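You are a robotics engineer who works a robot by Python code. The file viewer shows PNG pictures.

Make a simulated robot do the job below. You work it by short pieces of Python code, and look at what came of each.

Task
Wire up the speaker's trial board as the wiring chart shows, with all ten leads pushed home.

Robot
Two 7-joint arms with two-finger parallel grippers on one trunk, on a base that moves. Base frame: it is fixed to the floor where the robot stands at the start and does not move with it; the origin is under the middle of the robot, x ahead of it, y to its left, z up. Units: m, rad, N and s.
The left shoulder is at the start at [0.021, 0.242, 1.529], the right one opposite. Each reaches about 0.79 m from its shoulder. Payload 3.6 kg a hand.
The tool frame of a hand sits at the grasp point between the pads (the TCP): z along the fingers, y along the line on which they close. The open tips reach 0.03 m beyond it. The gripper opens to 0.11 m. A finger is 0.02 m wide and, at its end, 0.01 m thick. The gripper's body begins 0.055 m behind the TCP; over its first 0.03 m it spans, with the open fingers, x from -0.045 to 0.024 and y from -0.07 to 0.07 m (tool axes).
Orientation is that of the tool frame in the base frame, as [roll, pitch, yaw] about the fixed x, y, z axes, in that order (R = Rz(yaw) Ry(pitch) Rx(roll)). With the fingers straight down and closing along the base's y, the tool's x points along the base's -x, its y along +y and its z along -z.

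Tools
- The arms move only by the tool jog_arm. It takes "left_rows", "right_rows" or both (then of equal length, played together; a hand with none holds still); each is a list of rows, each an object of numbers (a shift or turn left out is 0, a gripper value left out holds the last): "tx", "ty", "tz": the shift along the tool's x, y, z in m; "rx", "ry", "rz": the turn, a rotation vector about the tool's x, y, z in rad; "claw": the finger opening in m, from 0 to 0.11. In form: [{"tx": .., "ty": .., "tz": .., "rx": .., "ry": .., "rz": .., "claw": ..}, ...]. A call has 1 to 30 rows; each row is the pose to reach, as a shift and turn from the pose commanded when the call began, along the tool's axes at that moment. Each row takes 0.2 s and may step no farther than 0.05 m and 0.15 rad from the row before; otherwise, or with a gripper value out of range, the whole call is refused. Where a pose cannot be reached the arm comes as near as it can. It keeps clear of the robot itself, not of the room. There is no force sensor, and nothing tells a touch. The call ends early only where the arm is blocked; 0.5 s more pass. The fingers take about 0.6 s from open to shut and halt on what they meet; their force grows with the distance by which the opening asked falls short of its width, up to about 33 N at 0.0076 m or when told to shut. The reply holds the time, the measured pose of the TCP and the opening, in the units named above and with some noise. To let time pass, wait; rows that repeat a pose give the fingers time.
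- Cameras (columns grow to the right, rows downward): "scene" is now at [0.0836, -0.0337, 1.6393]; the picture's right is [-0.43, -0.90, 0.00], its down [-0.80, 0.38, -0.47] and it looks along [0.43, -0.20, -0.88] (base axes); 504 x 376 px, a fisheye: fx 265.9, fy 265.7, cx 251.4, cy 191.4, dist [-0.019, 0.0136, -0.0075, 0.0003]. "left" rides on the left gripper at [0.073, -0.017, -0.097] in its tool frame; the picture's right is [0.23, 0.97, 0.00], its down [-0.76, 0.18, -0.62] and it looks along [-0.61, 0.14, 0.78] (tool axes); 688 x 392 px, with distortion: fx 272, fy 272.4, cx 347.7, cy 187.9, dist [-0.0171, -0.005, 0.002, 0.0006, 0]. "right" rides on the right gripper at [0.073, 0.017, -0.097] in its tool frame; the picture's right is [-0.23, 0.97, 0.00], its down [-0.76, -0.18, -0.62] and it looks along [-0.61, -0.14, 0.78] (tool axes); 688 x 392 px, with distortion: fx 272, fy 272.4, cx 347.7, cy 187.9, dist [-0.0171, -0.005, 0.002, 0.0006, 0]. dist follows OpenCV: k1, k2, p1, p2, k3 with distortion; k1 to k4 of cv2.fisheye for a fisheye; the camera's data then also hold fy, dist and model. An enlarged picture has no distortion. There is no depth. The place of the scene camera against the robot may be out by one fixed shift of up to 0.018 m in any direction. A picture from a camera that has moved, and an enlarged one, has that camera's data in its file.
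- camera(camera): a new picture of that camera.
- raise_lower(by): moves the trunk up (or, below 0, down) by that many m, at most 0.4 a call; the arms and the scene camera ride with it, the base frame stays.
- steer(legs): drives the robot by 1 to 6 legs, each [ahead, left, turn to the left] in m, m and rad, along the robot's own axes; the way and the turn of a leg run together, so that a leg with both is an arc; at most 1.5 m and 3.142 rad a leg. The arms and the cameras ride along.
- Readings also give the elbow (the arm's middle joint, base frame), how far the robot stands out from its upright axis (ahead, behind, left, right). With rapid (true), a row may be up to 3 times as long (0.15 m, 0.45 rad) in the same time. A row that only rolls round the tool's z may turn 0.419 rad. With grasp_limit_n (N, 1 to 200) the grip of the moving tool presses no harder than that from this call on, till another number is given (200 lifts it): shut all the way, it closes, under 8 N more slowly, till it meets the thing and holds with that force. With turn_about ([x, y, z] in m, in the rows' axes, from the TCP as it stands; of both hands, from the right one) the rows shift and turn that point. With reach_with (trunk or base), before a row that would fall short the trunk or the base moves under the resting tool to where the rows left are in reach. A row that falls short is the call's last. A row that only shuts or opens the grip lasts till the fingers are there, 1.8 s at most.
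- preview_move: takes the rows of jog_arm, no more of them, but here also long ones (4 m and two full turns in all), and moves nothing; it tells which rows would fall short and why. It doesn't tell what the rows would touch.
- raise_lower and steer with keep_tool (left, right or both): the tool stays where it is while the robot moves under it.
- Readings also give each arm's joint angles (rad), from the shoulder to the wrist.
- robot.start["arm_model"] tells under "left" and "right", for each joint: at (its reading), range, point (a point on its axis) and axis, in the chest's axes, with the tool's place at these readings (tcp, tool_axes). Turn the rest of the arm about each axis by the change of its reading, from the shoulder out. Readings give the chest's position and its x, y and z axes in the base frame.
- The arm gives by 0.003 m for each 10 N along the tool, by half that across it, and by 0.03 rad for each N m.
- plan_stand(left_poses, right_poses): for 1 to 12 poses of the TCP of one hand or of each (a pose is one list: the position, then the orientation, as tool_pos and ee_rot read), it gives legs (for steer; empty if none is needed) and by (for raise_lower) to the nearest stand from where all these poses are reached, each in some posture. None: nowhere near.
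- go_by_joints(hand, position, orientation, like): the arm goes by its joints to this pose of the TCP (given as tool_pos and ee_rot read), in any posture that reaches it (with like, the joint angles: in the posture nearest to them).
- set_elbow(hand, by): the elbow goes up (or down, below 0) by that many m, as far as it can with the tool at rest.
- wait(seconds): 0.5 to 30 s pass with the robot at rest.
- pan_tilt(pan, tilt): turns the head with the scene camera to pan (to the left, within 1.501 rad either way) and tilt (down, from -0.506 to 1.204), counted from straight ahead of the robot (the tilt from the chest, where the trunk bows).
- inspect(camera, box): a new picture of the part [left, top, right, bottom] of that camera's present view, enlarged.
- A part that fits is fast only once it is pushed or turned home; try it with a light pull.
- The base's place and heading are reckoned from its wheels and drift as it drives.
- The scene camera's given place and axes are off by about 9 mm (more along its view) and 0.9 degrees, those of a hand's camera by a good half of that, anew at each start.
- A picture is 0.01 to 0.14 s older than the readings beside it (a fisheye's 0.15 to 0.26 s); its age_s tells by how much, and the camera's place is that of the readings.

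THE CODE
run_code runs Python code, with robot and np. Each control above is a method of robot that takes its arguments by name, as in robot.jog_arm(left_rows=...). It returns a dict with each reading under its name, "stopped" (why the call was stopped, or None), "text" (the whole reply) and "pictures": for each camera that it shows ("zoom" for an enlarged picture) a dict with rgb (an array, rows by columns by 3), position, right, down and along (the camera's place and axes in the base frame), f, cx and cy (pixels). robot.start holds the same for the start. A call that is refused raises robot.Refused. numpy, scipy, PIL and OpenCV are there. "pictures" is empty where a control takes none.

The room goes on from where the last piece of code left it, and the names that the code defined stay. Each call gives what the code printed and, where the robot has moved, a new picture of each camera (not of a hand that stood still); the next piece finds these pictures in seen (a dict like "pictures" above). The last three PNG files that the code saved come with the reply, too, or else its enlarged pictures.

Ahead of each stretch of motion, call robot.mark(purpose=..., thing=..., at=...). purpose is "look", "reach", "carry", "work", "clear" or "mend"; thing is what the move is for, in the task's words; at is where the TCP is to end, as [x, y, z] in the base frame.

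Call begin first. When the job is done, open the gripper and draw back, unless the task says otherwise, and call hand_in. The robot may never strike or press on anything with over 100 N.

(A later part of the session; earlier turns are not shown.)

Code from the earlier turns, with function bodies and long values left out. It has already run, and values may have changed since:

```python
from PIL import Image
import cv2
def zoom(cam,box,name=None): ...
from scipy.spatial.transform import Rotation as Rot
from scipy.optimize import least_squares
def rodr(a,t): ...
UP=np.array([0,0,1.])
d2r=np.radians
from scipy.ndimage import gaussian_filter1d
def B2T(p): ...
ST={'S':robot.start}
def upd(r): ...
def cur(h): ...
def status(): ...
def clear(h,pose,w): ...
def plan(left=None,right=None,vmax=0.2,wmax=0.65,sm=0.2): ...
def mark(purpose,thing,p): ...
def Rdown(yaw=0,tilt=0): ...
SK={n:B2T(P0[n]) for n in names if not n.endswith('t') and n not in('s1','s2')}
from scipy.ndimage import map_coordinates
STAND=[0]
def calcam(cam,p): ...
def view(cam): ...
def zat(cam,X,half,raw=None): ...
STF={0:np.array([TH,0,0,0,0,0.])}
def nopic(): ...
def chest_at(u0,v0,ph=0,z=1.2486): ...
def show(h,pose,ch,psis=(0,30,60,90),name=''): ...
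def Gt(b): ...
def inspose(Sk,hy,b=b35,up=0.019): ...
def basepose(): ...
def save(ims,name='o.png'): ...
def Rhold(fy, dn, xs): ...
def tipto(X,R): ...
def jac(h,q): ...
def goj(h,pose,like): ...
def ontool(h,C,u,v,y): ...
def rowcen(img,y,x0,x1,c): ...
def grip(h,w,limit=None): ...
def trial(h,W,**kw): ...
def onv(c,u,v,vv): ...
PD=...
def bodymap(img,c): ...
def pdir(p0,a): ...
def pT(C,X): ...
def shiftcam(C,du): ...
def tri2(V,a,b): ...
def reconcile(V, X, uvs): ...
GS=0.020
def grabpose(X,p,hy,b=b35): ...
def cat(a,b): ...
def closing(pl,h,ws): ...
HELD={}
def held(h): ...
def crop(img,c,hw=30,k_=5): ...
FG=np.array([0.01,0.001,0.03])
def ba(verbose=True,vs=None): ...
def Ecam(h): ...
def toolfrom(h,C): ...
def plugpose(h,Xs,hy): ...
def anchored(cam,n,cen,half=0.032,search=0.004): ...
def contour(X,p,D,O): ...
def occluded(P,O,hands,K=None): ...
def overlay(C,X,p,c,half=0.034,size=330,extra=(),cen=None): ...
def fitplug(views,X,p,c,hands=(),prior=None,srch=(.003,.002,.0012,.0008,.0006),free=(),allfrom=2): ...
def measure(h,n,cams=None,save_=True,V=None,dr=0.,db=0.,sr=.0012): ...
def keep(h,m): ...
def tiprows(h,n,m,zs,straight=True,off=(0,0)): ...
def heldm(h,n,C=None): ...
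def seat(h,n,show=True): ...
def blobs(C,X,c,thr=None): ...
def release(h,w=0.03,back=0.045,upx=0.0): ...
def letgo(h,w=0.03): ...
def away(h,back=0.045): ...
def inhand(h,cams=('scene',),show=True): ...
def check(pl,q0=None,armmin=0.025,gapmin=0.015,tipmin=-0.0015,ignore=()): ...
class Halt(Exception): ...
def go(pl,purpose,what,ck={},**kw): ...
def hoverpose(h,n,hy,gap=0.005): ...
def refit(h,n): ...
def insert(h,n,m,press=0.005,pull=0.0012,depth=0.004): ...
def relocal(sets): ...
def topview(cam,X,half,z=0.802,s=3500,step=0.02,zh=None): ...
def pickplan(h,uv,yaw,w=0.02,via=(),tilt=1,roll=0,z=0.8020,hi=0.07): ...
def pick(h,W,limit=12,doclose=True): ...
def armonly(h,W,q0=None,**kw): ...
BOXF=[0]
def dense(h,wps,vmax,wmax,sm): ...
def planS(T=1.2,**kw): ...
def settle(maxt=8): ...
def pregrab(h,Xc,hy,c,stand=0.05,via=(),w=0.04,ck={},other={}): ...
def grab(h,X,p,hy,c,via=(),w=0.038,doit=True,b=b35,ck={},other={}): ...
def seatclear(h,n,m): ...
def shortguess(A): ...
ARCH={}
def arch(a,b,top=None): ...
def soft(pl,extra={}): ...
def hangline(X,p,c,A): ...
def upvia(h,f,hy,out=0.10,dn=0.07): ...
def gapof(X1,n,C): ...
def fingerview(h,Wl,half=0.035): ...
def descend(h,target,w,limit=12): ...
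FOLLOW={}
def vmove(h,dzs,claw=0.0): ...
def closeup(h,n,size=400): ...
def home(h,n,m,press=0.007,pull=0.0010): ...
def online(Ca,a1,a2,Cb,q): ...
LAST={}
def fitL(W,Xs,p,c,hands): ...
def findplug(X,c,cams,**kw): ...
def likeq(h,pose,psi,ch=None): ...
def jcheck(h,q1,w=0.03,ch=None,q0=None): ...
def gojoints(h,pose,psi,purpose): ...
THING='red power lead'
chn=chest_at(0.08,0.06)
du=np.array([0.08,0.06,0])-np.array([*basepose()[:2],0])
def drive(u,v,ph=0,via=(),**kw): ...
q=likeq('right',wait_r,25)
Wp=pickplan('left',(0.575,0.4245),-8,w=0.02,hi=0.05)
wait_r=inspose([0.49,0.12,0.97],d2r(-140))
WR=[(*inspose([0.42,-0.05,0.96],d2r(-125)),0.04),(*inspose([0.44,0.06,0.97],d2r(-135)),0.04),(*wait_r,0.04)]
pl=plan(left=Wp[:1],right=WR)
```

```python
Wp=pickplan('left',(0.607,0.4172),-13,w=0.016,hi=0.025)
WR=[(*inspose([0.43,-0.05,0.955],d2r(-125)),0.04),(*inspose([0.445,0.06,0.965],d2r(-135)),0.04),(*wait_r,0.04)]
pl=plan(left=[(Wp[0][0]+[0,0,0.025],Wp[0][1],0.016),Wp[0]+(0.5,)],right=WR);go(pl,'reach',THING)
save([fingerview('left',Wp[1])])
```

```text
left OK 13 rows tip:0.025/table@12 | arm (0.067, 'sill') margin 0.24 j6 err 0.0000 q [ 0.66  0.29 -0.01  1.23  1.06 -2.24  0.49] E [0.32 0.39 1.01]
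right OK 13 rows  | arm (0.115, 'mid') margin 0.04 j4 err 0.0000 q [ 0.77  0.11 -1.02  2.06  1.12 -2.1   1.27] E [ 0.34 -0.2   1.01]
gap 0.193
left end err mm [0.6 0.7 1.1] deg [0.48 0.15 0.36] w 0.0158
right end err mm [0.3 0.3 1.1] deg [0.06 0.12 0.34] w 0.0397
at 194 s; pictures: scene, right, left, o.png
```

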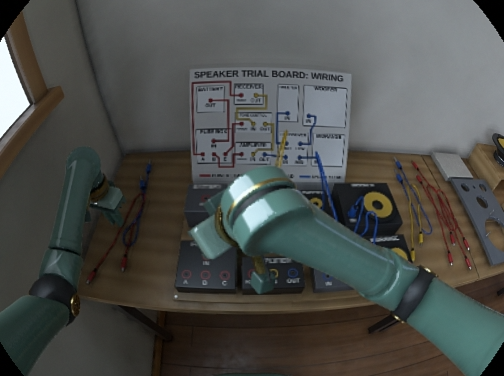

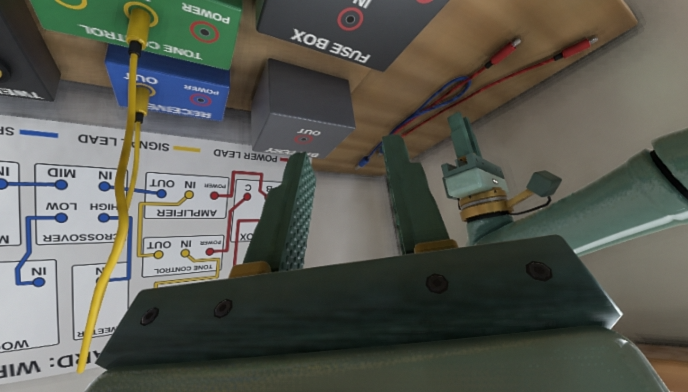

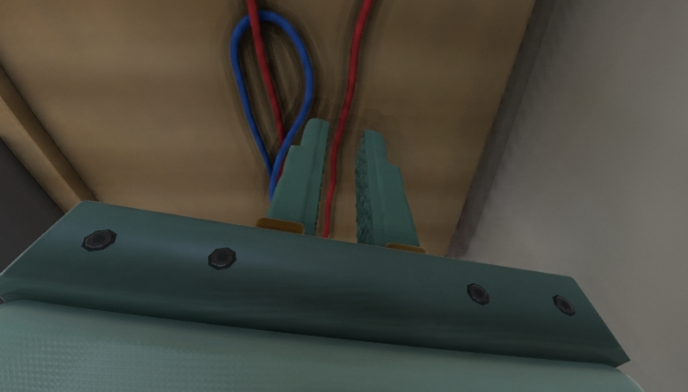

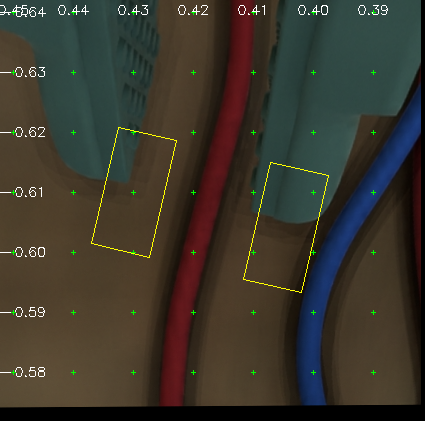

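```python
descend('left',(Wp[1][0]+[0.002,0.0012,0],Wp[1][1]),0.015)
P,R=cur('left');best_=[]
for rl,yw,v2,pe,fy in[(-35,0,0.28,(0.56,0.21),-55),(-35,5,0.27,(0.56,0.20),-50),(-45,5,0.28,(0.57,0.21),-45),(-30,-5,0.27,(0.55,0.19),-60),(-40,0,0.26,(0.56,0.19),-55)]:
    W=[(P+[0,-0.005,0.05],R,0,0.6),(*tipto([0.64,0.36,0.96],Rdown(d2r(-5),d2r(30))),0,0.7),(*tipto([0.70,0.32,1.10],Rdown(d2r(yw),d2r(62))@rodr(UP,d2r(rl*0.6))),0,0.7),(*tipto([0.71,v2,1.31],Rdown(d2r(yw),d2r(88))@rodr(UP,d2r(rl))),0,0.7),(*tipto([*pe,1.315],Rhold(d2r(fy),0,-1)@rodr(UP,d2r(12))),0)]
    BOXF[0]=1.2;o=armonly('left',W,sm=0.08,wmax=0.74,vmax=0.245);BOXF[0]=0;print(rl,yw,v2,pe,fy,o);best_.append(W)
print([pT(calcam('scene',view('scene')),[0.575,v,0.97])[0].round() for v in(0.17,0.19,0.21)]);nopic()
```

```text
left width 0.0032 t 196.0
-35 0 0.28 (0.56, 0.21) -55 (0.057, np.float64(0.22655728849055287), np.float64(2.724201071944169e-16), array([0.38, 0.29, 1.05]), 0.0478)
-35 5 0.27 (0.56, 0.2) -50 (0.057, np.float64(0.11118263046896848), np.float64(3.844707679315814e-16), array([0.38, 0.25, 1.05]), 0.0472)
-45 5 0.28 (0.57, 0.21) -45 (0.057, np.float64(0.11470731536980783), np.float64(3.413914843740643e-16), array([0.38, 0.24, 1.05]), 0.048)
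-30 -5 0.27 (0.55, 0.19) -60 (0.057, np.float64(0.2658386814545669), np.float64(2.9376853554843327e-16), array([0.38, 0.3 , 1.05]), 0.0467)
-40 0 0.26 (0.56, 0.19) -55 (0.057, np.float64(0.15150364182930082), np.float64(2.7294440563489355e-16), array([0.38, 0.26, 1.05]), 0.0478)
[array([196., 198.]), array([186., 198.]), array([177., 198.])]
at 197 s; pictures: scene, left, n.png
```

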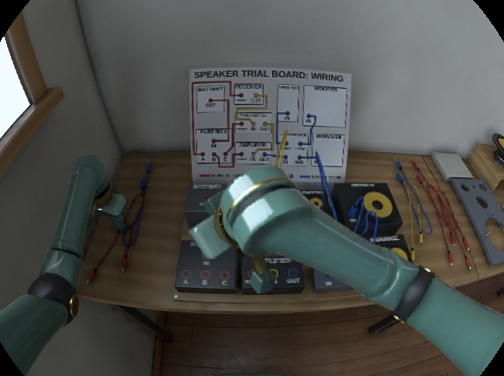

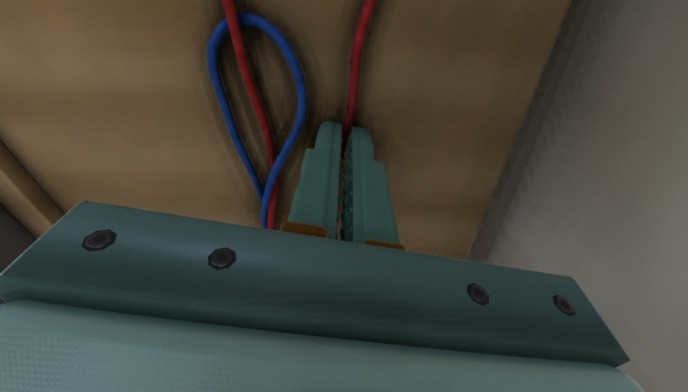

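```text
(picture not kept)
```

```python
W=best_[0];go(plan(left=W[:4],wmax=0.74,vmax=0.245),'carry',THING)
save([zoom('scene',[60,90,230,290])['rgb']])
```

```text
left OK 24 rows tip:0.001/table@0 finger:0.023/table@0 | arm (0.057, 'sill') margin 0.35 j2 err 0.0000 q [ 0.91 -0.05 -0.02  2.03  0.4  -1.56  1.06] E [0.38 0.28 1.05]
gap 0.075
left end err mm [-3.2  2.   0.6] deg [-0.47 -0.1   0.03] w 0.0035
at 203 s; pictures: scene, left, o.png
```

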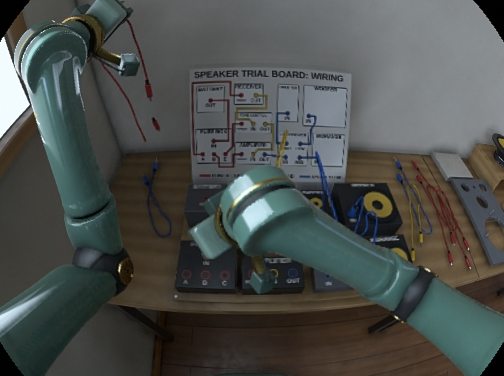

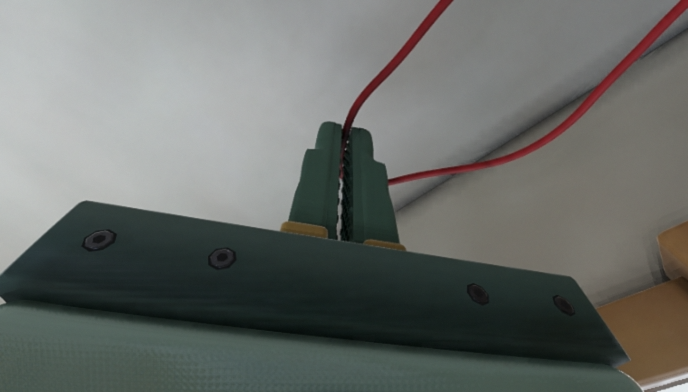

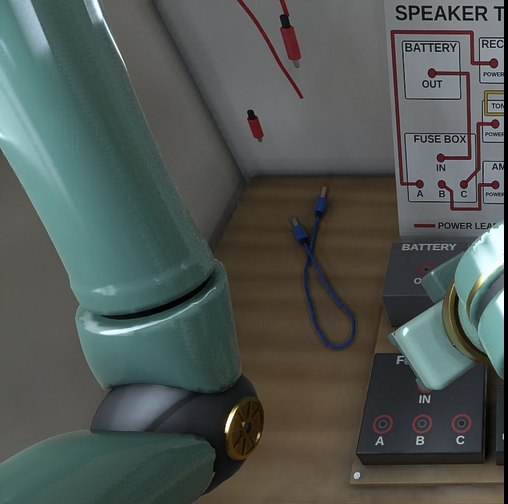

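```python
upd(robot.wait(seconds=3.0))
save([zoom('scene',[80,40,210,200])['rgb']])
```

```text
at 210 s; pictures: scene, o.png
```

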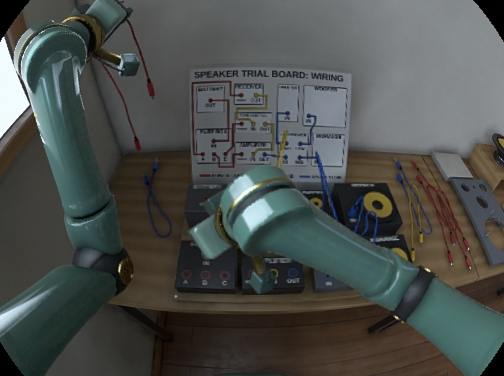

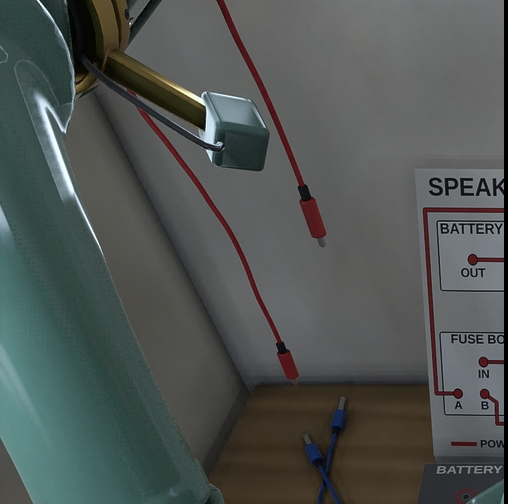

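```python
pl=planS(left=[(*tipto([0.555,0.205,1.305],Rhold(d2r(-55),0,-1)@rodr(UP,d2r(5))),0)],wmax=0.6,vmax=0.15);go(pl,'carry',THING)
upd(robot.wait(seconds=2.0))
f1=findplug([0.58,0.205,0.99],'r',['scene','right'],half=0.07,free=('rb','L','rp','Lp'))
```

```text
left OK 19 rows  | arm (0.093, 'sill') margin 0.15 j2 err 0.0000 q [ 0.89 -0.13  0.4   2.24  1.94 -2.32  2.02] E [0.37 0.27 1.05]
gap 0.034
left end err mm [ 0.6 -2.7 -0.9] deg [ 0.32 -0.24  0.16] w 0.0035
{'rb': 5.85, 'L': 28.23, 'rp': 3.48, 'Lp': 9.32}
plug [0.5814 0.2252 0.9562] [-0.035  0.036 -0.999] [83, 43] 0.75 ray gap 0.7 mm
  with L 27.4: [0.5832 0.2262 0.9563] [ 0.12   0.104 -0.987] 1.23
at 217 s; pictures: scene, left, o.png
```

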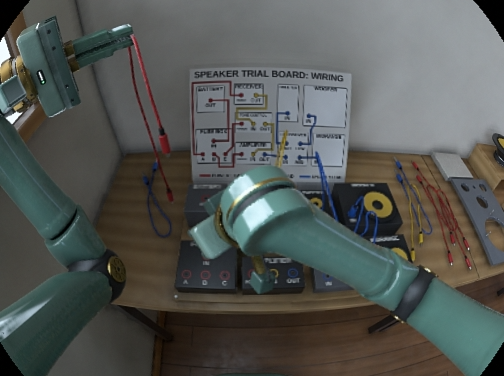

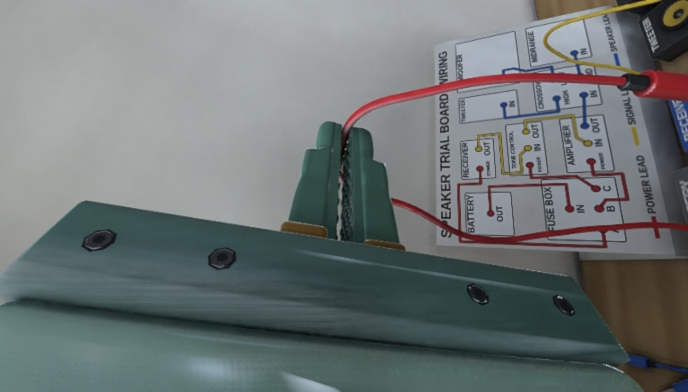

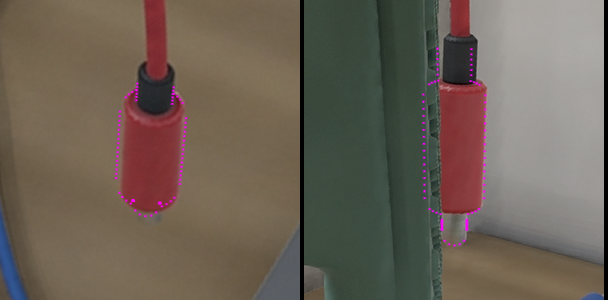

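```python
def fitplug(views,X,p,c,hands=(),prior=None,srch=(.003,.002,.0012,.0008,.0006),free=(),allfrom=2,freefrom=1,quiet=False):
    X=np.array(X,float);p=np.array(p,float)/np.linalg.norm(p);X0_,p0_=X.copy(),p.copy();D=dict(PD[c])
    maps=[(cv2.GaussianBlur(bodymap(C['rgb'],c),(0,0),.7),cv2.GaussianBlur(np.sqrt(C['rgb'].astype(np.float32)+10)/4.5,(0,0),.7)) for C in views]
    for it,sr in enumerate(srch):
        dat=[]
        for C,(bm,lg) in zip(views,maps):
            O=B2T(C['position']);P,N,K=contour(X,p,D,O);ok=~occluded(P,O,hands,K);isb=(K==0)|(K==3)
            if it<allfrom: ok&=isb
            uv=pT(C,P);n=pT(C,P+N*1e-4)-uv;n/=np.linalg.norm(n,axis=1)[:,None];sc=C['f']/np.linalg.norm(X-O)
            H,W=bm.shape;ok&=(uv[:,0]>3)&(uv[:,1]>3)&(uv[:,0]<W-3)&(uv[:,1]<H-3)
            ds=np.arange(-sr*sc-1,sr*sc+1.01,.25);px=uv[:,0,None]+n[:,0,None]*ds;py=uv[:,1,None]+n[:,1,None]*ds
            G=lambda im:np.gradient(gaussian_filter1d(map_coordinates(im,[py,px],order=1,mode='nearest'),2,axis=1),axis=1)*4
            gb=-G(bm);gs=[G(lg[...,j]) for j in range(3)];gl=np.sqrt(sum(g*g for g in gs));gk=sum(gs)/1.7
            gbody=gb/0.015 if it<allfrom else np.maximum(gb,0)/0.04+gl/0.05
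            g=np.where(isb[:,None],gbody,np.where((K==2)[:,None],gk/0.04,gl/0.035));i=(g*np.exp(-.3*(ds/ds[-1])**2)).argmax(1);ok&=(g[np.arange(len(i)),i]>1)&(i>0)&(i<len(ds)-1)
            dat.append((C,O,ok,(uv+n*ds[i][:,None])[ok],n[ok],sc))
        fr=[k_ for k_ in free if it>=(freefrom if k_=='L' else max(allfrom,freefrom))]
        def f(x):
            p1=pdir(p,x[3:5]);r=[];D1=dict(D)
            for j,k_ in enumerate(fr): D1[k_]+=x[5+j]
            for C,O,ok,tgt,n,sc in dat:
                if ok.any():
                    e=((pT(C,contour(X+x[:3],p1,D1,O)[0][ok])-tgt)*n).sum(1)/max(0.7,sr*sc/6,0.00013*sc);r.append(e/(1+e*e/2)**.35)
            r+=[(X+x[:3]-X0_)/.01,(p1-p0_)/.2,x[5:]/.003]
            if prior: r.append(prior(X+x[:3],p1))
            return np.concatenate(r)
        s=least_squares(f,np.zeros(5+len(fr)),x_scale=[.001]*3+[.03]*2+[.001]*len(fr),max_nfev=15);X=X+s.x[:3];p=pdir(p,s.x[3:5])
        for j,k_ in enumerate(fr): D[k_]+=s.x[5+j]
    LAST.update(D)
    if free and not quiet: print({k_:round(float(D[k_])*1000,2) for k_ in free})
    return X,p,[int(d[2].sum()) for d in dat],float(np.sqrt(np.mean(s.fun**2)))
def findplug(X,c,cams,half=0.06,uv=None,free=('L',),p0=-UP,show=True):
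    X=np.array(X,float);PD[c]['L']=L=0.029
    if uv is None:
        V=[calcam(k_,zat(k_,X,half)) for k_ in cams];B=[blobs(C,X,c) for C in V];cand=[]
        for a in B[0]:
            for b in B[1]: Y,e=tri2(V,a,b);cand.append((e/0.002+np.linalg.norm(Y-X)/0.03,Y,a,b,e))
        if not cand or min(x[0] for x in cand)>5: save([C['rgb'] for C in V]);ST['V']=V;raise Halt('plug not found %s'%B)
        _,Y,a,b,e=min(cand,key=lambda x:x[0])
    else: V=ST['V'];a,b=uv;Y,e=tri2(V,a,b)
    ST['V']=V;W=[calcam(k_,zat(k_,Y,0.036+PD[c]['Lp']*.3)) for k_ in cams];p=np.array(p0,float);Xs=Y+p*L/2;hands=[(cur(h),ST['S'][h+'_grip_width']) for h in cams if h!='scene']
    for it in range(2):
        px=[];ns=[]
        for C in W:
            O=B2T(C['position']);r0=np.linalg.norm(Xs-O);v=(Xs-O)/r0;c0=p@v
            X1,p1,_,_=fitplug([C],Xs,p,c,hands,lambda X_,p_:np.array([(np.linalg.norm(X_-O)-r0)/.0001,(p_@v-c0)/.01]),(.005,.004,.003,.001,.0007),free=('L',),allfrom=3,quiet=True)
            px.append(pT(C,X1)[0]);n_=np.cross(X1-O,p1);ns.append(n_/np.linalg.norm(n_))
        Xs,e=tri2(W,*px);M=sum(np.outer(n_,n_) for n_ in ns)+0.002*(np.eye(3)-np.outer(p,p));q=np.linalg.eigh(M)[1][:,0];p=q*np.sign(q@p)
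    W=reconcile(W,Xs,px);Xs,p,n,r=fitplug(W,Xs,p,c,hands,free=free,srch=(.0025,.0015,.001,.0008,.0006),freefrom=0);PD[c]['L']=float(np.clip(LAST['L'],.025,.033))
    print('plug',Xs,p.round(3),n,round(r,2),'ray gap',round(e*2000,1),'mm')
    if show: save([overlay(C,Xs,p,c,half=0.03+PD[c]['Lp']*.35,size=300) for C in W])
    ST['W']=W;return Xs,p
PD['r'].update(rb=.0062,rp=.00275,Lp=.0095)
pregrab('right',[0.5814,0.2252,0.970],d2r(-135),'r')
f1=findplug([0.5814,0.2252,0.970],'r',['scene','right'],half=0.04,free=('rb','L','rp','Lp'))
```

```text
right OK 7 rows  | arm (0.117, 'mid') margin 0.32 j2 err 0.0000 q [ 0.94 -0.08 -1.02  1.65  1.08 -1.85  1.02] E [ 0.37 -0.14  1.05]
gap 0.078
right end err mm [-2.3  0.2  1.2] deg [ 0.05 -0.28 -0.11] w 0.0397
Traceback (most recent call last):
  File "code105", line 56, in <module>
    f1=findplug([0.5814,0.2252,0.970],'r',['scene','right'],half=0.04,free=('rb','L','rp','Lp'))
  File "code105", line 39, in findplug
    if not cand or min(x[0] for x in cand)>5: save([C['rgb'] for C in V]);ST['V']=V;raise Halt('plug not found %s'%B)
                                                                                    ^^^^^^^^^^^^^^^^^^^^^^^^^^^^^^^^^
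Halt: plug not found [[], [array([333.5943, 177.7448])]]
at 219 s; pictures: scene, right, o.png
```

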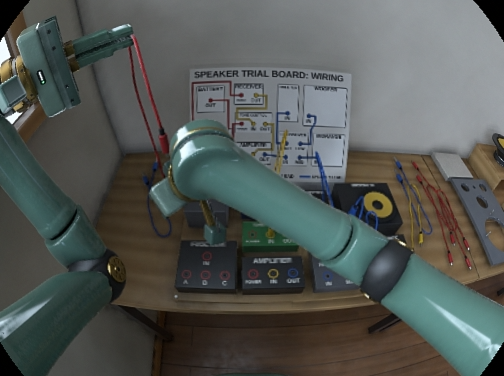

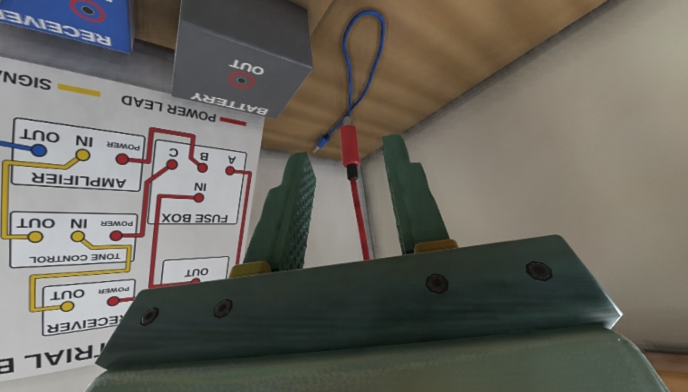

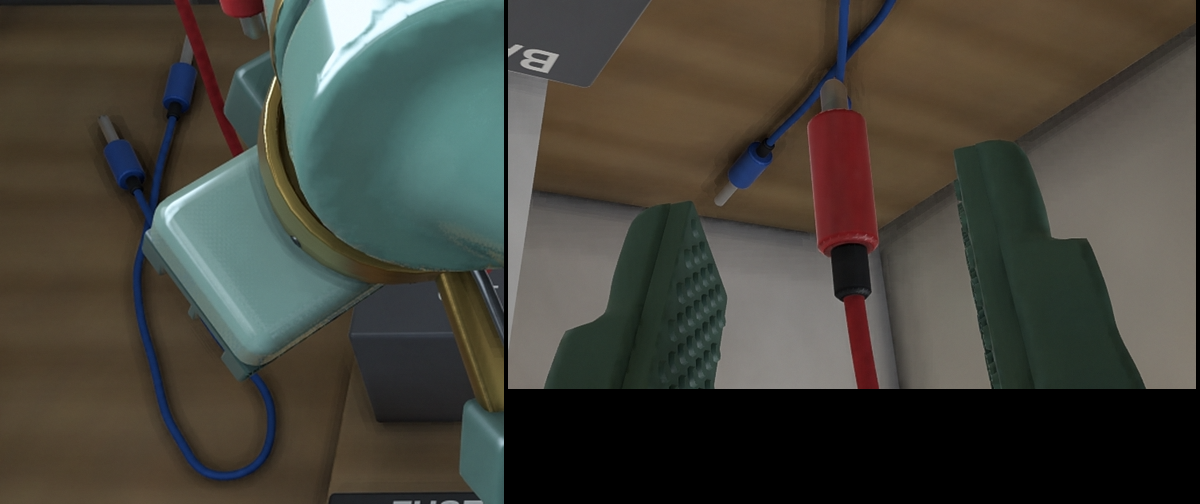

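```python
def fitviews(W,Xs,p,c,hands=(),free=('L',),show=True):
    for it in range(2):
        px=[];ns=[]
        for C in W:
            O=B2T(C['position']);r0=np.linalg.norm(Xs-O);v=(Xs-O)/r0;c0=p@v
            X1,p1,_,_=fitplug([C],Xs,p,c,hands,lambda X_,p_:np.array([(np.linalg.norm(X_-O)-r0)/.0001,(p_@v-c0)/.01]),(.005,.004,.003,.001,.0007),free=('L',),allfrom=3,quiet=True)
            px.append(pT(C,X1)[0]);n_=np.cross(X1-O,p1);ns.append(n_/np.linalg.norm(n_))
        Xs,e=tri2(W,*px);M=sum(np.outer(n_,n_) for n_ in ns)+0.002*(np.eye(3)-np.outer(p,p));q=np.linalg.eigh(M)[1][:,0];p=q*np.sign(q@p)
    W=reconcile(W,Xs,px);Xs,p,n,r=fitplug(W,Xs,p,c,hands,free=free,srch=(.0025,.0015,.001,.0008,.0006),freefrom=0);PD[c]['L']=float(np.clip(LAST['L'],.025,.033))
    print('plug',Xs,p.round(3),n,round(r,2),'ray gap',round(e*2000,1),'mm')
    if show: save([overlay(C,Xs,p,c,half=0.03+PD[c]['Lp']*.35,size=300) for C in W])
    return Xs,p
Wold=ST['W'][0]
f1=fitviews([Wold,calcam('right',zat('right',[0.5814,0.2252,0.97],0.038))],np.array([0.5814,0.2252,0.9562]),-UP,'r',free=('rb','L','rp','Lp'))
Xs2,e=tri2([calcam('scene',view('scene')),calcam('left',view('left'))],(164,143),(672,84));print(Xs2,e)
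HL=hangline(Xs2-UP*0.015,-UP,'r','left')
for hy,bb in[(-135,35),(-160,35),(-160,45),(-175,40),(-110,35),(-135,48)]:
    g=grabpose(*f1,d2r(hy),d2r(bb));print(hy,bb,end=' ');soft({'right':[(*g,0.03)]},{'hang':HL})
```

```text
{'rb': 6.0, 'L': 30.31, 'rp': 2.91, 'Lp': 10.15}
plug [0.5866 0.2275 0.9496] [ 0.009  0.047 -0.999] [83, 85] 0.78 ray gap 0.2 mm
[0.5109 0.1753 1.1623] 0.0001292279655749147
-135 35 right soft {'hang': '0.004@0'}
-160 35 right soft {'hang': '0.009@0'}
-160 45 right soft {'hang': '0.012@0'}
-175 40 right soft {'hang': '0.012@0'}
-110 35 right soft {'hang': '0.018@0'}
-135 48 right soft {'hang': '0.022@0'}
at 219 s; pictures: o.png
```

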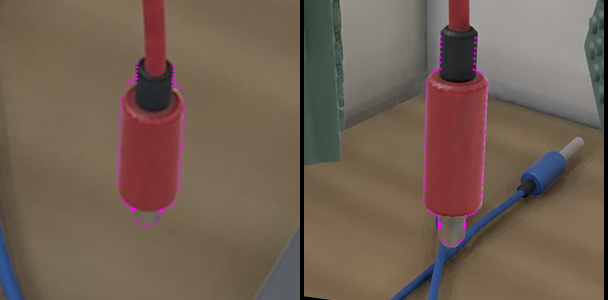

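```python
PD['r'].update(rb=.006,rp=.0028,Lp=.010,L=.030)
grab('right',*f1,d2r(-135),'r',b=d2r(46));inhand('right',cams=())
hv=hoverpose('right','bat',d2r(-145));print(clear('right',(hv[0]-[0,0,0.015],hv[1]),0.03))
RA=Rhold(d2r(-65),d2r(12),-1);tipA=np.array([0.585,0.235,1.19]);Xc=tipA+RA[:,0]*0.055-UP*0.143
HL=np.linspace(Xc-UP*0.025,Xc+UP*0.1,12)
pl=plan(left=[(*tipto(tipA,RA),0)],right=[(hv[0]+[-0.01,0.005,0.03],hv[1],0),(hv[0]+[0,0,0.01],hv[1],0),(*hv,0,0.5)],vmax=0.15);print(check(pl));soft(pl);print(Xc);soft({'right':pl['right'][-2:]},{'hang':HL})
```

```text
right OK 11 rows  | arm (0.141, 'mid') margin 0.32 j2 err 0.0000 q [ 0.88 -0.07 -1.08  1.51  0.74 -1.33  0.82] E [ 0.36 -0.14  1.03]
gap 0.076
right end err mm [ 2.1 -2.1 -1.4] deg [-0.02  0.45 -0.02] w 0.0109
in hand [ 0.0109 -0.002   0.0307] [0.719 0.    0.695] [44] 0.95
{'tip': (0.0006, 'bat'), 'finger': (0.0145, 'bat'), 'body': (0.0506, 'bat'), 'cam': (0.0569, 'amp'), 'wrist': (0.1025, 'plug_toneI')}
left OK 9 rows wrist:0.016/sill@8 | arm (0.027, 'sill') margin 0.27 j4 err 0.0000 q [ 0.73  0.09  0.37  1.96  2.14 -2.29  1.81] E [0.34 0.34 1.01]
right OK 9 rows tip:0.016/bat@8 finger:0.029/bat@8 | arm (0.127, 'plug_xH') margin 0.34 j2 err 0.0000 q [ 0.87 -0.02 -1.05  1.33  0.63 -1.19  0.82] E [ 0.36 -0.16  1.03]
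gap 0.085
True
left soft {}
right soft {'recO-toneI': '0.016@8'}
[0.5352 0.2118 1.047 ]
right soft {'recO-toneI': '0.016@1'}
at 222 s; pictures: scene, right, o.png
```

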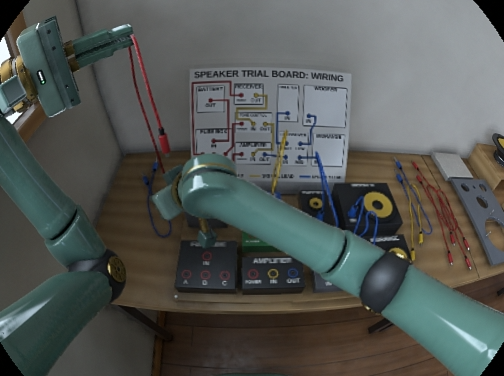

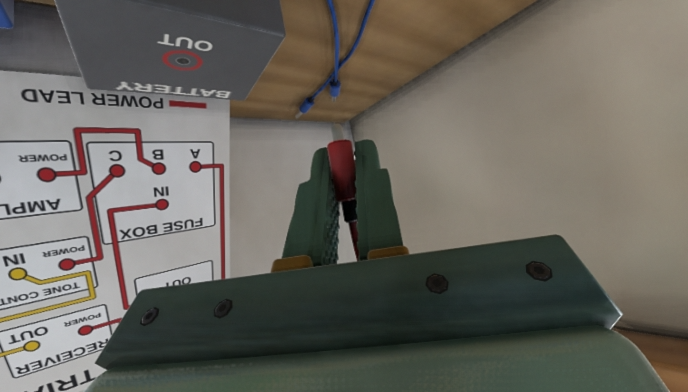

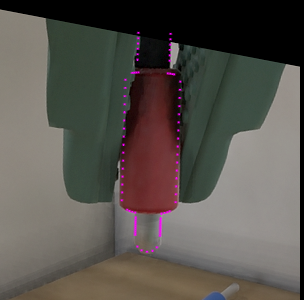

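```python
a=zoom('right',[286,118,401,228]);save([a['rgb']])
C=calcam('right',a);P,R=toolfrom('right',C);w=ST['S']['right_grip_width']
for sy in(-1,1): print(pT(C,P+R@[FG[0],sy*(w/2+FG[1]),FG[2]]))
im=a['rgb'].copy()
for sy in(-1,1):
    q=pT(C,np.array([[FG[0],sy*(w/2+FG[1]),-0.02],[FG[0],sy*(w/2+FG[1]),FG[2]],[-FG[0],sy*(w/2+FG[1]),FG[2]]])@R.T+P);cv2.polylines(im,[q.astype(np.int32)],False,(255,255,0),1)
save([cv2.resize((255*(im/255.)**.7).astype(np.uint8),None,fx=1.7,fy=1.7,interpolation=cv2.INTER_CUBIC)])
```

```text
[[300.6772 100.6051]]
[[384.9933  84.2244]]
at 222 s; pictures: o.png
```

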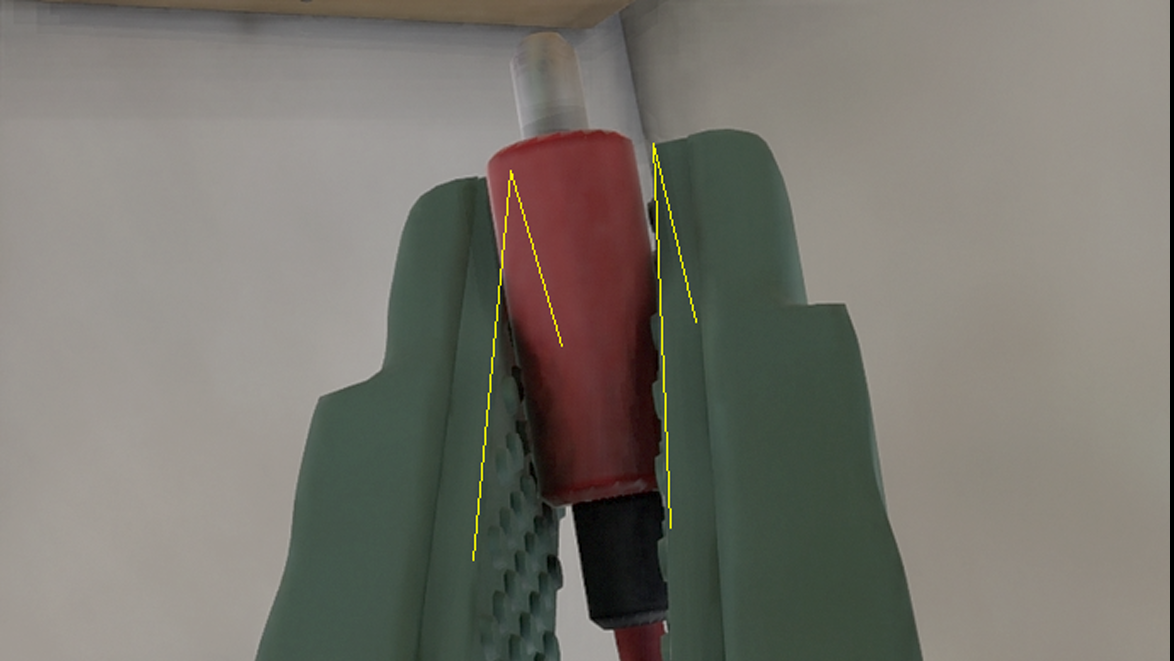

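```python
def inhand_free(h,X0=None,bs=1.0,show=True):
    H=HELD[h];Xh,ph=held(h);C=calcam(h,zat(h,Xh-ph*0.008,0.034+PD[H['c']]['Lp']*.3));P,R=toolfrom(h,C);w=ST['S'][h+'_grip_width'];b0=np.arctan2(H['p'][0],H['p'][2])
    pri=lambda X,p:np.array([(R[:,1]@(X-P))/0.0002,(R[:,1]@p)/0.008,(np.arctan2(R[:,0]@p,R[:,2]@p)-b0)/d2r(bs)])
    X,p,n,e=fitplug([C],P+R@(H['X'] if X0 is None else np.array(X0)),R@H['p'],H['c'],[((P,R),w)],pri,free=('L','Lp'),srch=(.003,.002,.0012,.0008,.0006,.0005))
    Xt,pt=R.T@(X-P),R.T@p;print('in hand',Xt,pt.round(3),n,round(e,2),'tip corner above shoulder %.1f mm'%((Xt-[.01,0,.03])@pt*1000))
    if show: save([overlay(C,X,p,H['c'],half=0.028,size=500)])
    return Xt,pt
PD['r'].update(L=.028)
Xt,pt=inhand_free('right',[0.017,0,0.0192])
```

```text
{'L': 27.99, 'Lp': 9.8}
in hand [ 0.0171 -0.0003  0.0188] [ 0.723 -0.011  0.691] [53] 0.74 tip corner above shoulder -2.7 mm
at 222 s; pictures: o.png
```

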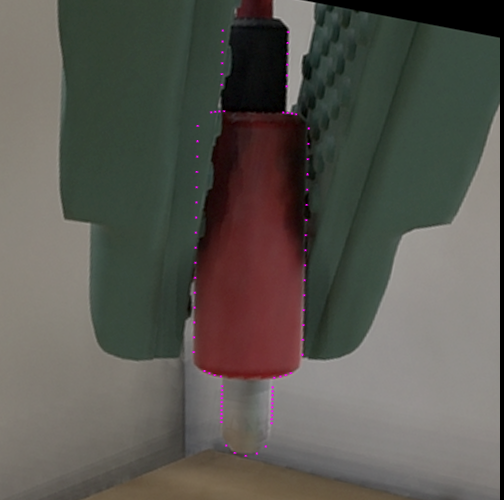

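```python
want=Gt(0)+pt*GS;d=Xt-want;mark('mend',THING,cur('right')[0]+cur('right')[1]@d)
rw=lambda s,c:dict(tx=float(d[0]*s),tz=float(d[2]*s),claw=c)
upd(robot.jog_arm(right_rows=[rw(0,0.022),rw(0.5,0.022),rw(1,0.022),rw(1,0.022),rw(1,0.014),rw(1,0.0)]))
HELD['right']['X']=want*[1,0,1];print(ST['S']['right_grip_width']);Xt,pt=inhand_free('right')
```

```text
0.0101
{'L': 28.2, 'Lp': 9.79}
in hand [ 0.0139 -0.0004  0.0339] [ 0.724 -0.007  0.69 ] [48] 0.64 tip corner above shoulder 5.5 mm
at 224 s; pictures: scene, right, o.png
```

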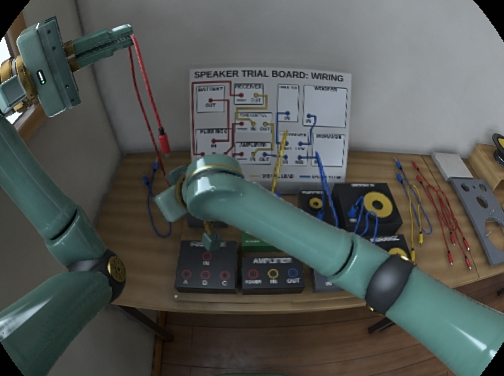

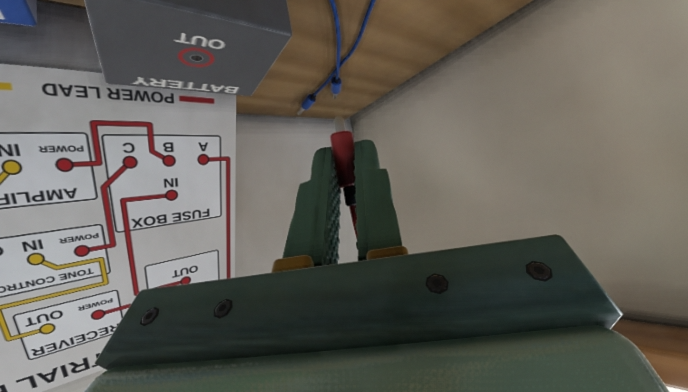

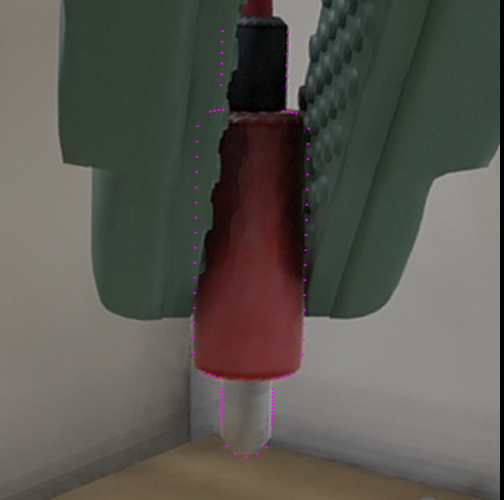

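```python
HELD['right'].update(X=np.array([0.0142,-0.0003,0.0333]),p=pt);PD['r'].update(L=.028,Lp=.0098)
hv=hoverpose('right','bat',d2r(-145))
RA=Rhold(d2r(-58),d2r(10),-1);tipA=np.array([0.595,0.22,1.205]);Xc=tipA+RA[:,0]*0.055-UP*0.143
pl=plan(left=[(*tipto(tipA,RA),0)],right=[(hv[0]+[-0.01,0.005,0.03],hv[1],0),(hv[0]+[0,0,0.01],hv[1],0),(*hv,0,0.5)],vmax=0.15);soft({'right':pl['right'][-2:]},{'hang':np.linspace(Xc-UP*0.025,Xc+UP*0.1,12)})
go(pl,'carry',THING+' to BATTERY OUT',dict(armmin=0.035))
m=measure('right','bat',['right','scene','left']);seatclear('right','bat',m)
```

```text
right soft {'recO-toneI': '0.014@1', 'hang': '0.023@0'}
left OK 9 rows  | arm (0.053, 'sill') margin 0.27 j4 err 0.0000 q [ 0.74 -0.03  0.38  2.05  1.94 -2.26  1.83] E [0.34 0.3  1.01]
right OK 9 rows tip:0.019/bat@8 finger:0.033/bat@8 | arm (0.127, 'plug_xH') margin 0.37 j2 err 0.0000 q [ 0.87 -0.01 -1.04  1.34  0.64 -1.19  0.8 ] E [ 0.36 -0.16  1.03]
gap 0.085
left end err mm [-0.4  0.4 -0. ] deg [-0.01 -0.14  0.23] w 0.0035
right end err mm [-0.6  0.3  1. ] deg [-0.28  0.1  -0.02] w 0.0101
right ring 0.87 shift mm [-1.5 -0.8  0.9]; scene no ring None
left ring 0.44 shift mm [ 1.3 -0.1  0. ]; 
 hand only tip [-2.32  0.88  5.31] | all tip [-2.26  0.91  5.27] shoulder [-2.24  0.95 15.07] p [-0.002 -0.004 -1.   ] [47, 18] 0.7 inhand [ 0.0142 -0.0002  0.0334] b 46.3
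at home: {'tip': (0.0048, 'bat'), 'finger': (0.0185, 'bat'), 'body': (0.0545, 'bat'), 'cam': (0.0608, 'amp'), 'wrist': (0.104, 'plug_toneI')}
at 227 s; pictures: scene, right, left, o.png
```

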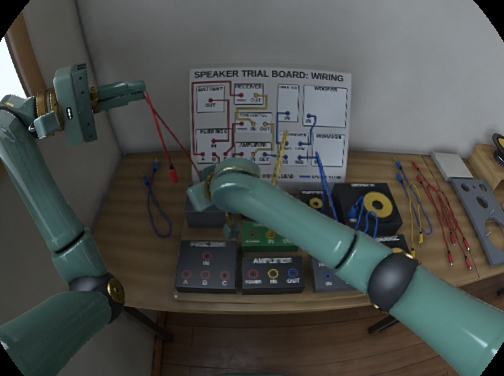

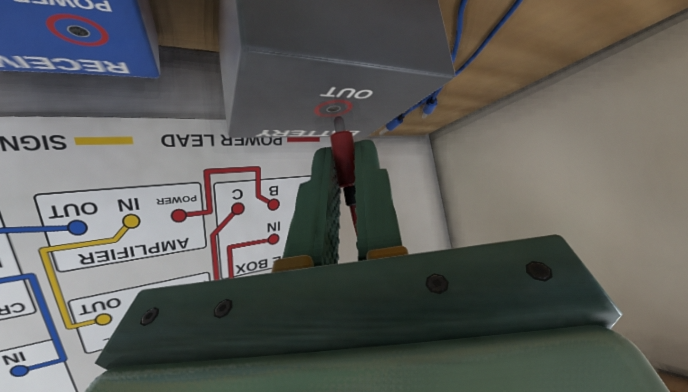

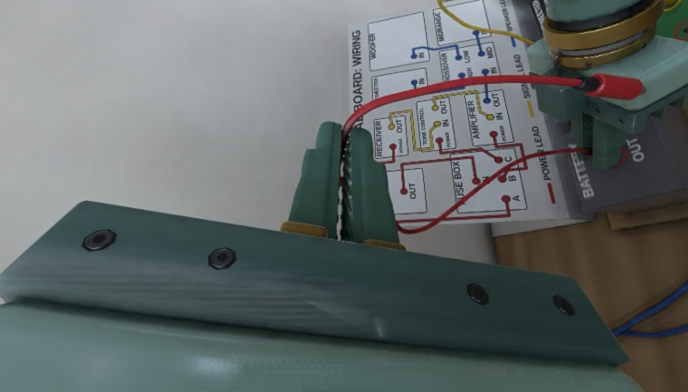

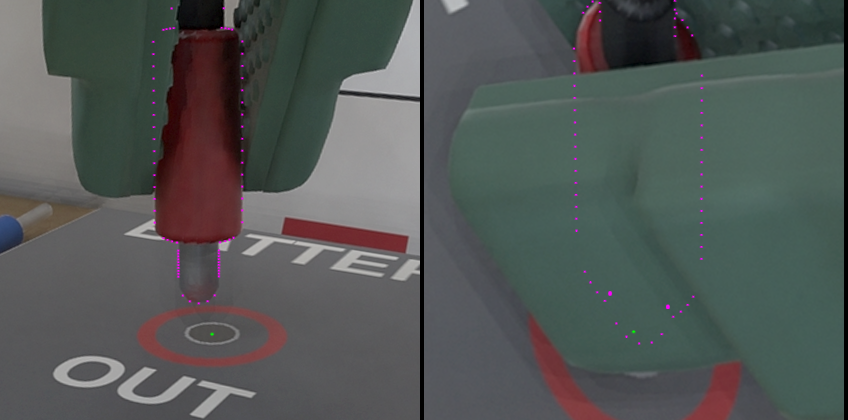

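```python
FOLLOW['left']=[0,0,-0.008]
insert('right','bat',m)
im0=np.array(Image.open('o.png'))
f2=findplug(shortguess('left')-[0,0,0.02],'r',['scene','left'],free=('L','rb'))
Image.fromarray(im0).save('z1.png')
```

```text
right ring 0.79 shift mm [-1.4 -1.3  1.2]; 
 entered: tip [ 0.48 -0.15 -2.6 ] slip [-0.15  0.37  0.1 ]
right ring 0.68 shift mm [-1.5 -0.4  0.2]; 
 pressed: gap -0.16 slip [-0.01  0.14  0.18]
right ring 0.72 shift mm [-1.4 -0.8  0.4]; 
 pulled: gap -0.16
bat HOME
{'L': 27.6, 'rb': 5.92}
plug [0.5519 0.1928 1.0388] [-0.081 -0.026 -0.996] [85, 78] 0.84 ray gap 0.5 mm
at 231 s; pictures: scene, right, left, o.png, z1.png
```

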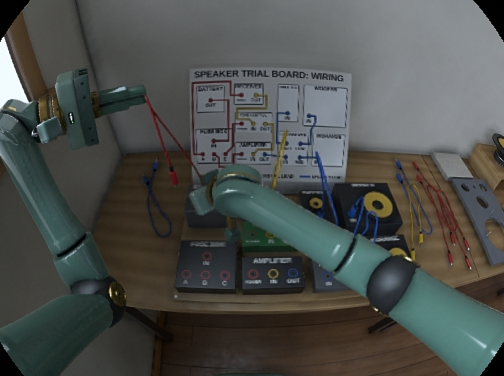

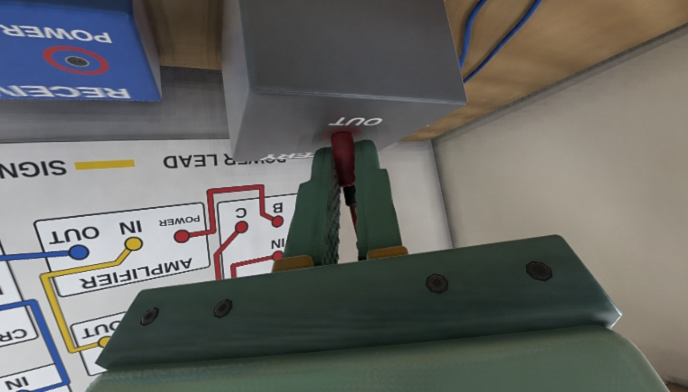

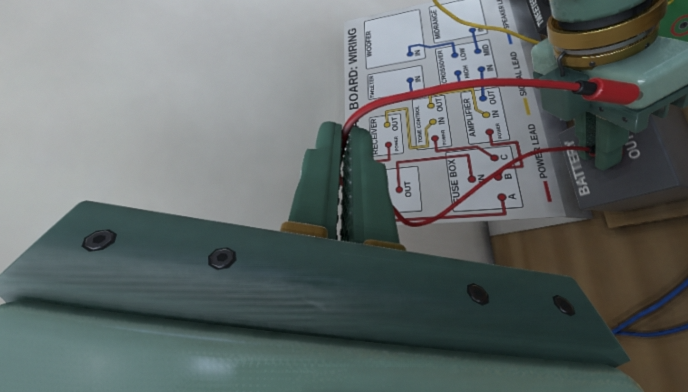

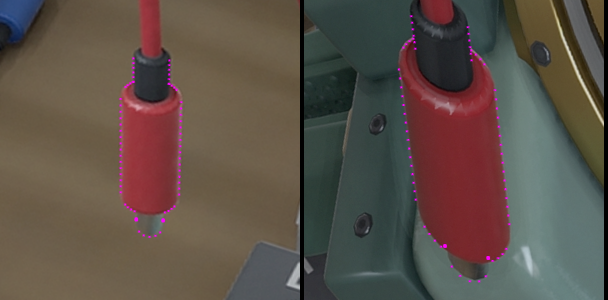

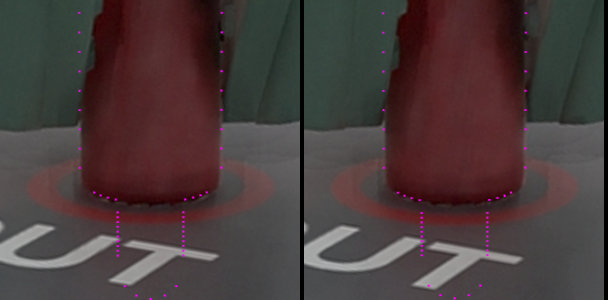

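```python
PD['r']['L']=.028
letgo('right')
via=upvia('right',f2,d2r(-135),0.085,0.05);g=grabpose(*f2,d2r(-135))
pl=plan(right=via+[(g[0]-g[1][:,2]*[1,1,.4]*0.06,g[1],0.038)]);soft(pl,{'hang':hangline(*f2,'r','left')})
grab('right',*f2,d2r(-135),'r',via=via,ck=dict(ignore=['bat']));Xt,pt=inhand_free('right')
```

```text
right width 0.0302 t 231.4
right soft {'recO-toneI': '0.008@1', 'hang': '0.017@3'}
right OK 17 rows tip:0.005/bat@0 finger:0.019/bat@0 | arm (0.12, 'mid') margin 0.25 j2 err 0.0000 q [ 1.06 -0.16 -0.91  1.6   1.32 -2.1   1.14] E [ 0.39 -0.11  1.08]
gap 0.056
right end err mm [-0.8  1.8 -0.7] deg [-0.22  0.07 -0.27] w 0.0103
{'L': 26.38, 'Lp': 9.76}
in hand [ 0.01   -0.0001  0.0372] [0.569 0.006 0.822] [47] 0.47 tip corner above shoulder 5.9 mm
at 236 s; pictures: scene, right, o.png
```

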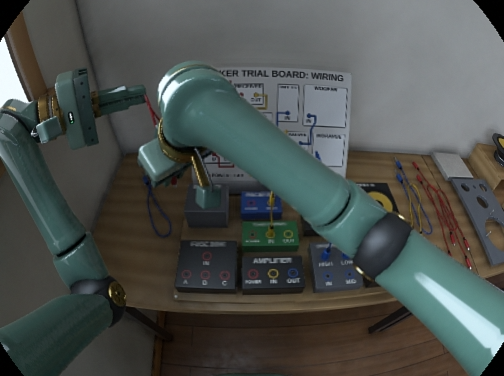

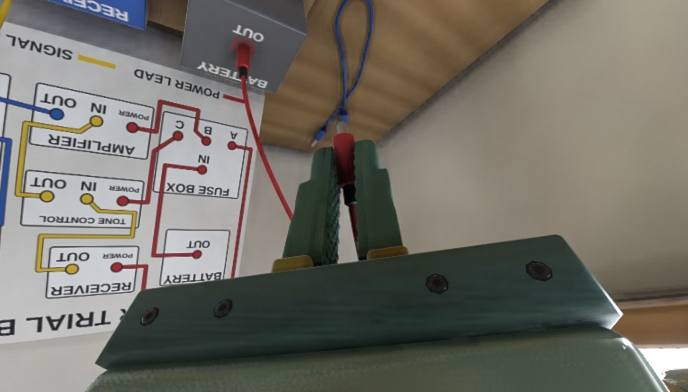

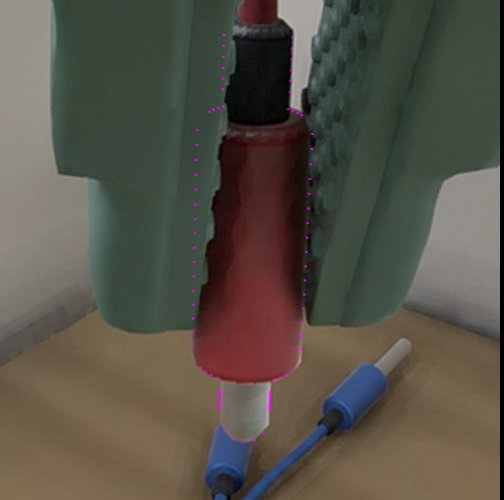

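```python
PD['r']['L']=.0262;HELD['right'].update(X=np.array([0.0106,0,0.0362]),p=pt)
arch('bat','fI',top=[0.6,0.2,1.1])
PL,RL=cur('left');hv=hoverpose('right','fI',d2r(-135));ST['wleft']=0.02
for pk_,yw,tl in[((0.52,0.33,0.93),-40,25),((0.54,0.33,0.93),-30,20),((0.52,0.32,0.93),-45,35)]:
    park=(np.array(pk_),Rdown(d2r(yw),d2r(tl)))
    WL=[(PL-RL[:,2]*0.025+[-0.01,-0.005,0],RL,0.02,0.6),(np.array([0.57,0.30,1.12]),Rhold(d2r(-30),d2r(20),-1)@rodr(UP,d2r(50)),0.02),(np.array([0.55,0.33,1.0]),Rdown(d2r(-25),d2r(50)),0.02),(*park,0.02)]
    pl=plan(left=WL,right=[(*cur('right'),0,0.025),(hv[0]+[0.005,0.01,0.04],hv[1],0),(*hv,0,0.5)]);check(pl);soft({'left':pl['left'][4:]})
    e,Re=Ecam('left');c_=(park[1]@Re).T@(SK['fI']+[0,0,.015]-park[0]-park[1]@e);print('px',347+272*c_[0]/c_[2],188+272*c_[1]/c_[2])
ST['wleft']=0
```

```text
left OK 22 rows wrist:0.024/sill@4 | arm (0.036, 'sill') margin 0.11 j2 err 0.0000 q [ 0.37 -0.14  0.4   2.04  1.32 -2.71  0.17] E [0.24 0.26 0.95]
right OK 22 rows tip:0.020/fuse@21 finger:0.037/fuse@20 | arm (0.115, 'mid') margin 0.25 j2 err 0.0000 q [ 0.71  0.1  -1.16  1.73  0.81 -1.57  0.94] E [ 0.32 -0.19  0.99]
gap 0.050
left soft {}
px 158.97069044327284 130.97657397701633
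left OK 23 rows wrist:0.024/sill@4 | arm (0.036, 'sill') margin 0.11 j2 err 0.0000 q [ 0.44 -0.19  0.38  1.97  1.06 -2.64  0.22] E [0.26 0.25 0.96]
right OK 23 rows tip:0.020/fuse@22 finger:0.037/fuse@21 | arm (0.115, 'mid') margin 0.25 j2 err 0.0000 q [ 0.71  0.1  -1.16  1.73  0.81 -1.57  0.94] E [ 0.32 -0.19  1.  ]
gap 0.050
left soft {}
px 91.54974847739561 94.99254172844736
left OK 22 rows wrist:0.024/sill@4 | arm (0.036, 'sill') margin 0.11 j2 err 0.0000 q [ 0.3  -0.12  0.43  2.05  1.39 -2.5  -0.03] E [0.22 0.27 0.94]
right OK 22 rows tip:0.020/fuse@21 finger:0.037/fuse@20 | arm (0.115, 'mid') margin 0.25 j2 err 0.0000 q [ 0.71  0.1  -1.16  1.73  0.81 -1.57  0.94] E [ 0.32 -0.19  0.99]
gap 0.050
left soft {}
px 185.16670906195318 111.51649267898125
at 236 s; pictures: none, as the robot has not moved
```

```python
letgo('left',0.02)
park=(np.array([0.52,0.33,0.93]),Rdown(d2r(-40),d2r(25)))
WL=[(PL-RL[:,2]*0.025+[-0.012,-0.012,0],RL,0.02,0.6),(np.array([0.565,0.29,1.12]),Rhold(d2r(-28),d2r(20),-1)@rodr(UP,d2r(50)),0.02),(np.array([0.55,0.33,1.0]),Rdown(d2r(-25),d2r(50)),0.02),(*park,0.02)]
pl=plan(left=WL,right=[(*cur('right'),0,0.025),(hv[0]+[0.005,0.01,0.04],hv[1],0),(*hv,0,0.5)]);go(pl,'carry',THING+' to FUSE BOX IN',dict(armmin=0.035))
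m=measure('right','fI',['right','left']);seatclear('right','fI',m)
```

```text
left width 0.0207 t 236.8
left OK 23 rows wrist:0.032/sill@4 | arm (0.043, 'sill') margin 0.10 j2 err 0.0000 q [ 0.34 -0.08  0.35  2.04  1.36 -2.67  0.21] E [0.23 0.28 0.95]
right OK 23 rows tip:0.020/fuse@22 finger:0.037/fuse@21 | arm (0.115, 'mid') margin 0.25 j2 err 0.0000 q [ 0.71  0.1  -1.16  1.73  0.81 -1.57  0.94] E [ 0.32 -0.19  1.  ]
gap 0.043
left end err mm [-2.1 -0.8  1.5] deg [-0.25  0.24 -0.02] w 0.0207
right end err mm [ 0.6 -1.6 -1. ] deg [ 0.07 -0.02  0.09] w 0.0102
right ring 0.91 shift mm [-1.4 -1.3  0.5]; left ring 0.87 shift mm [-1.9  1.2  0. ]; 
 hand only tip [-0.33 -1.06  4.45] | all tip [-0.43 -1.13  4.5 ] shoulder [-0.51 -1.13 14.3 ] p [ 0.009 -0.    -1.   ] [48, 44] 0.85 inhand [0.0106 0.     0.036 ] b 34.5
at home: {'tip': (0.0052, 'fuse'), 'finger': (0.0221, 'fuse'), 'body': (0.0596, 'amp'), 'cam': (0.0495, 'amp'), 'wrist': (0.0982, 'amp')}
at 242 s; pictures: scene, right, left, o.png
```

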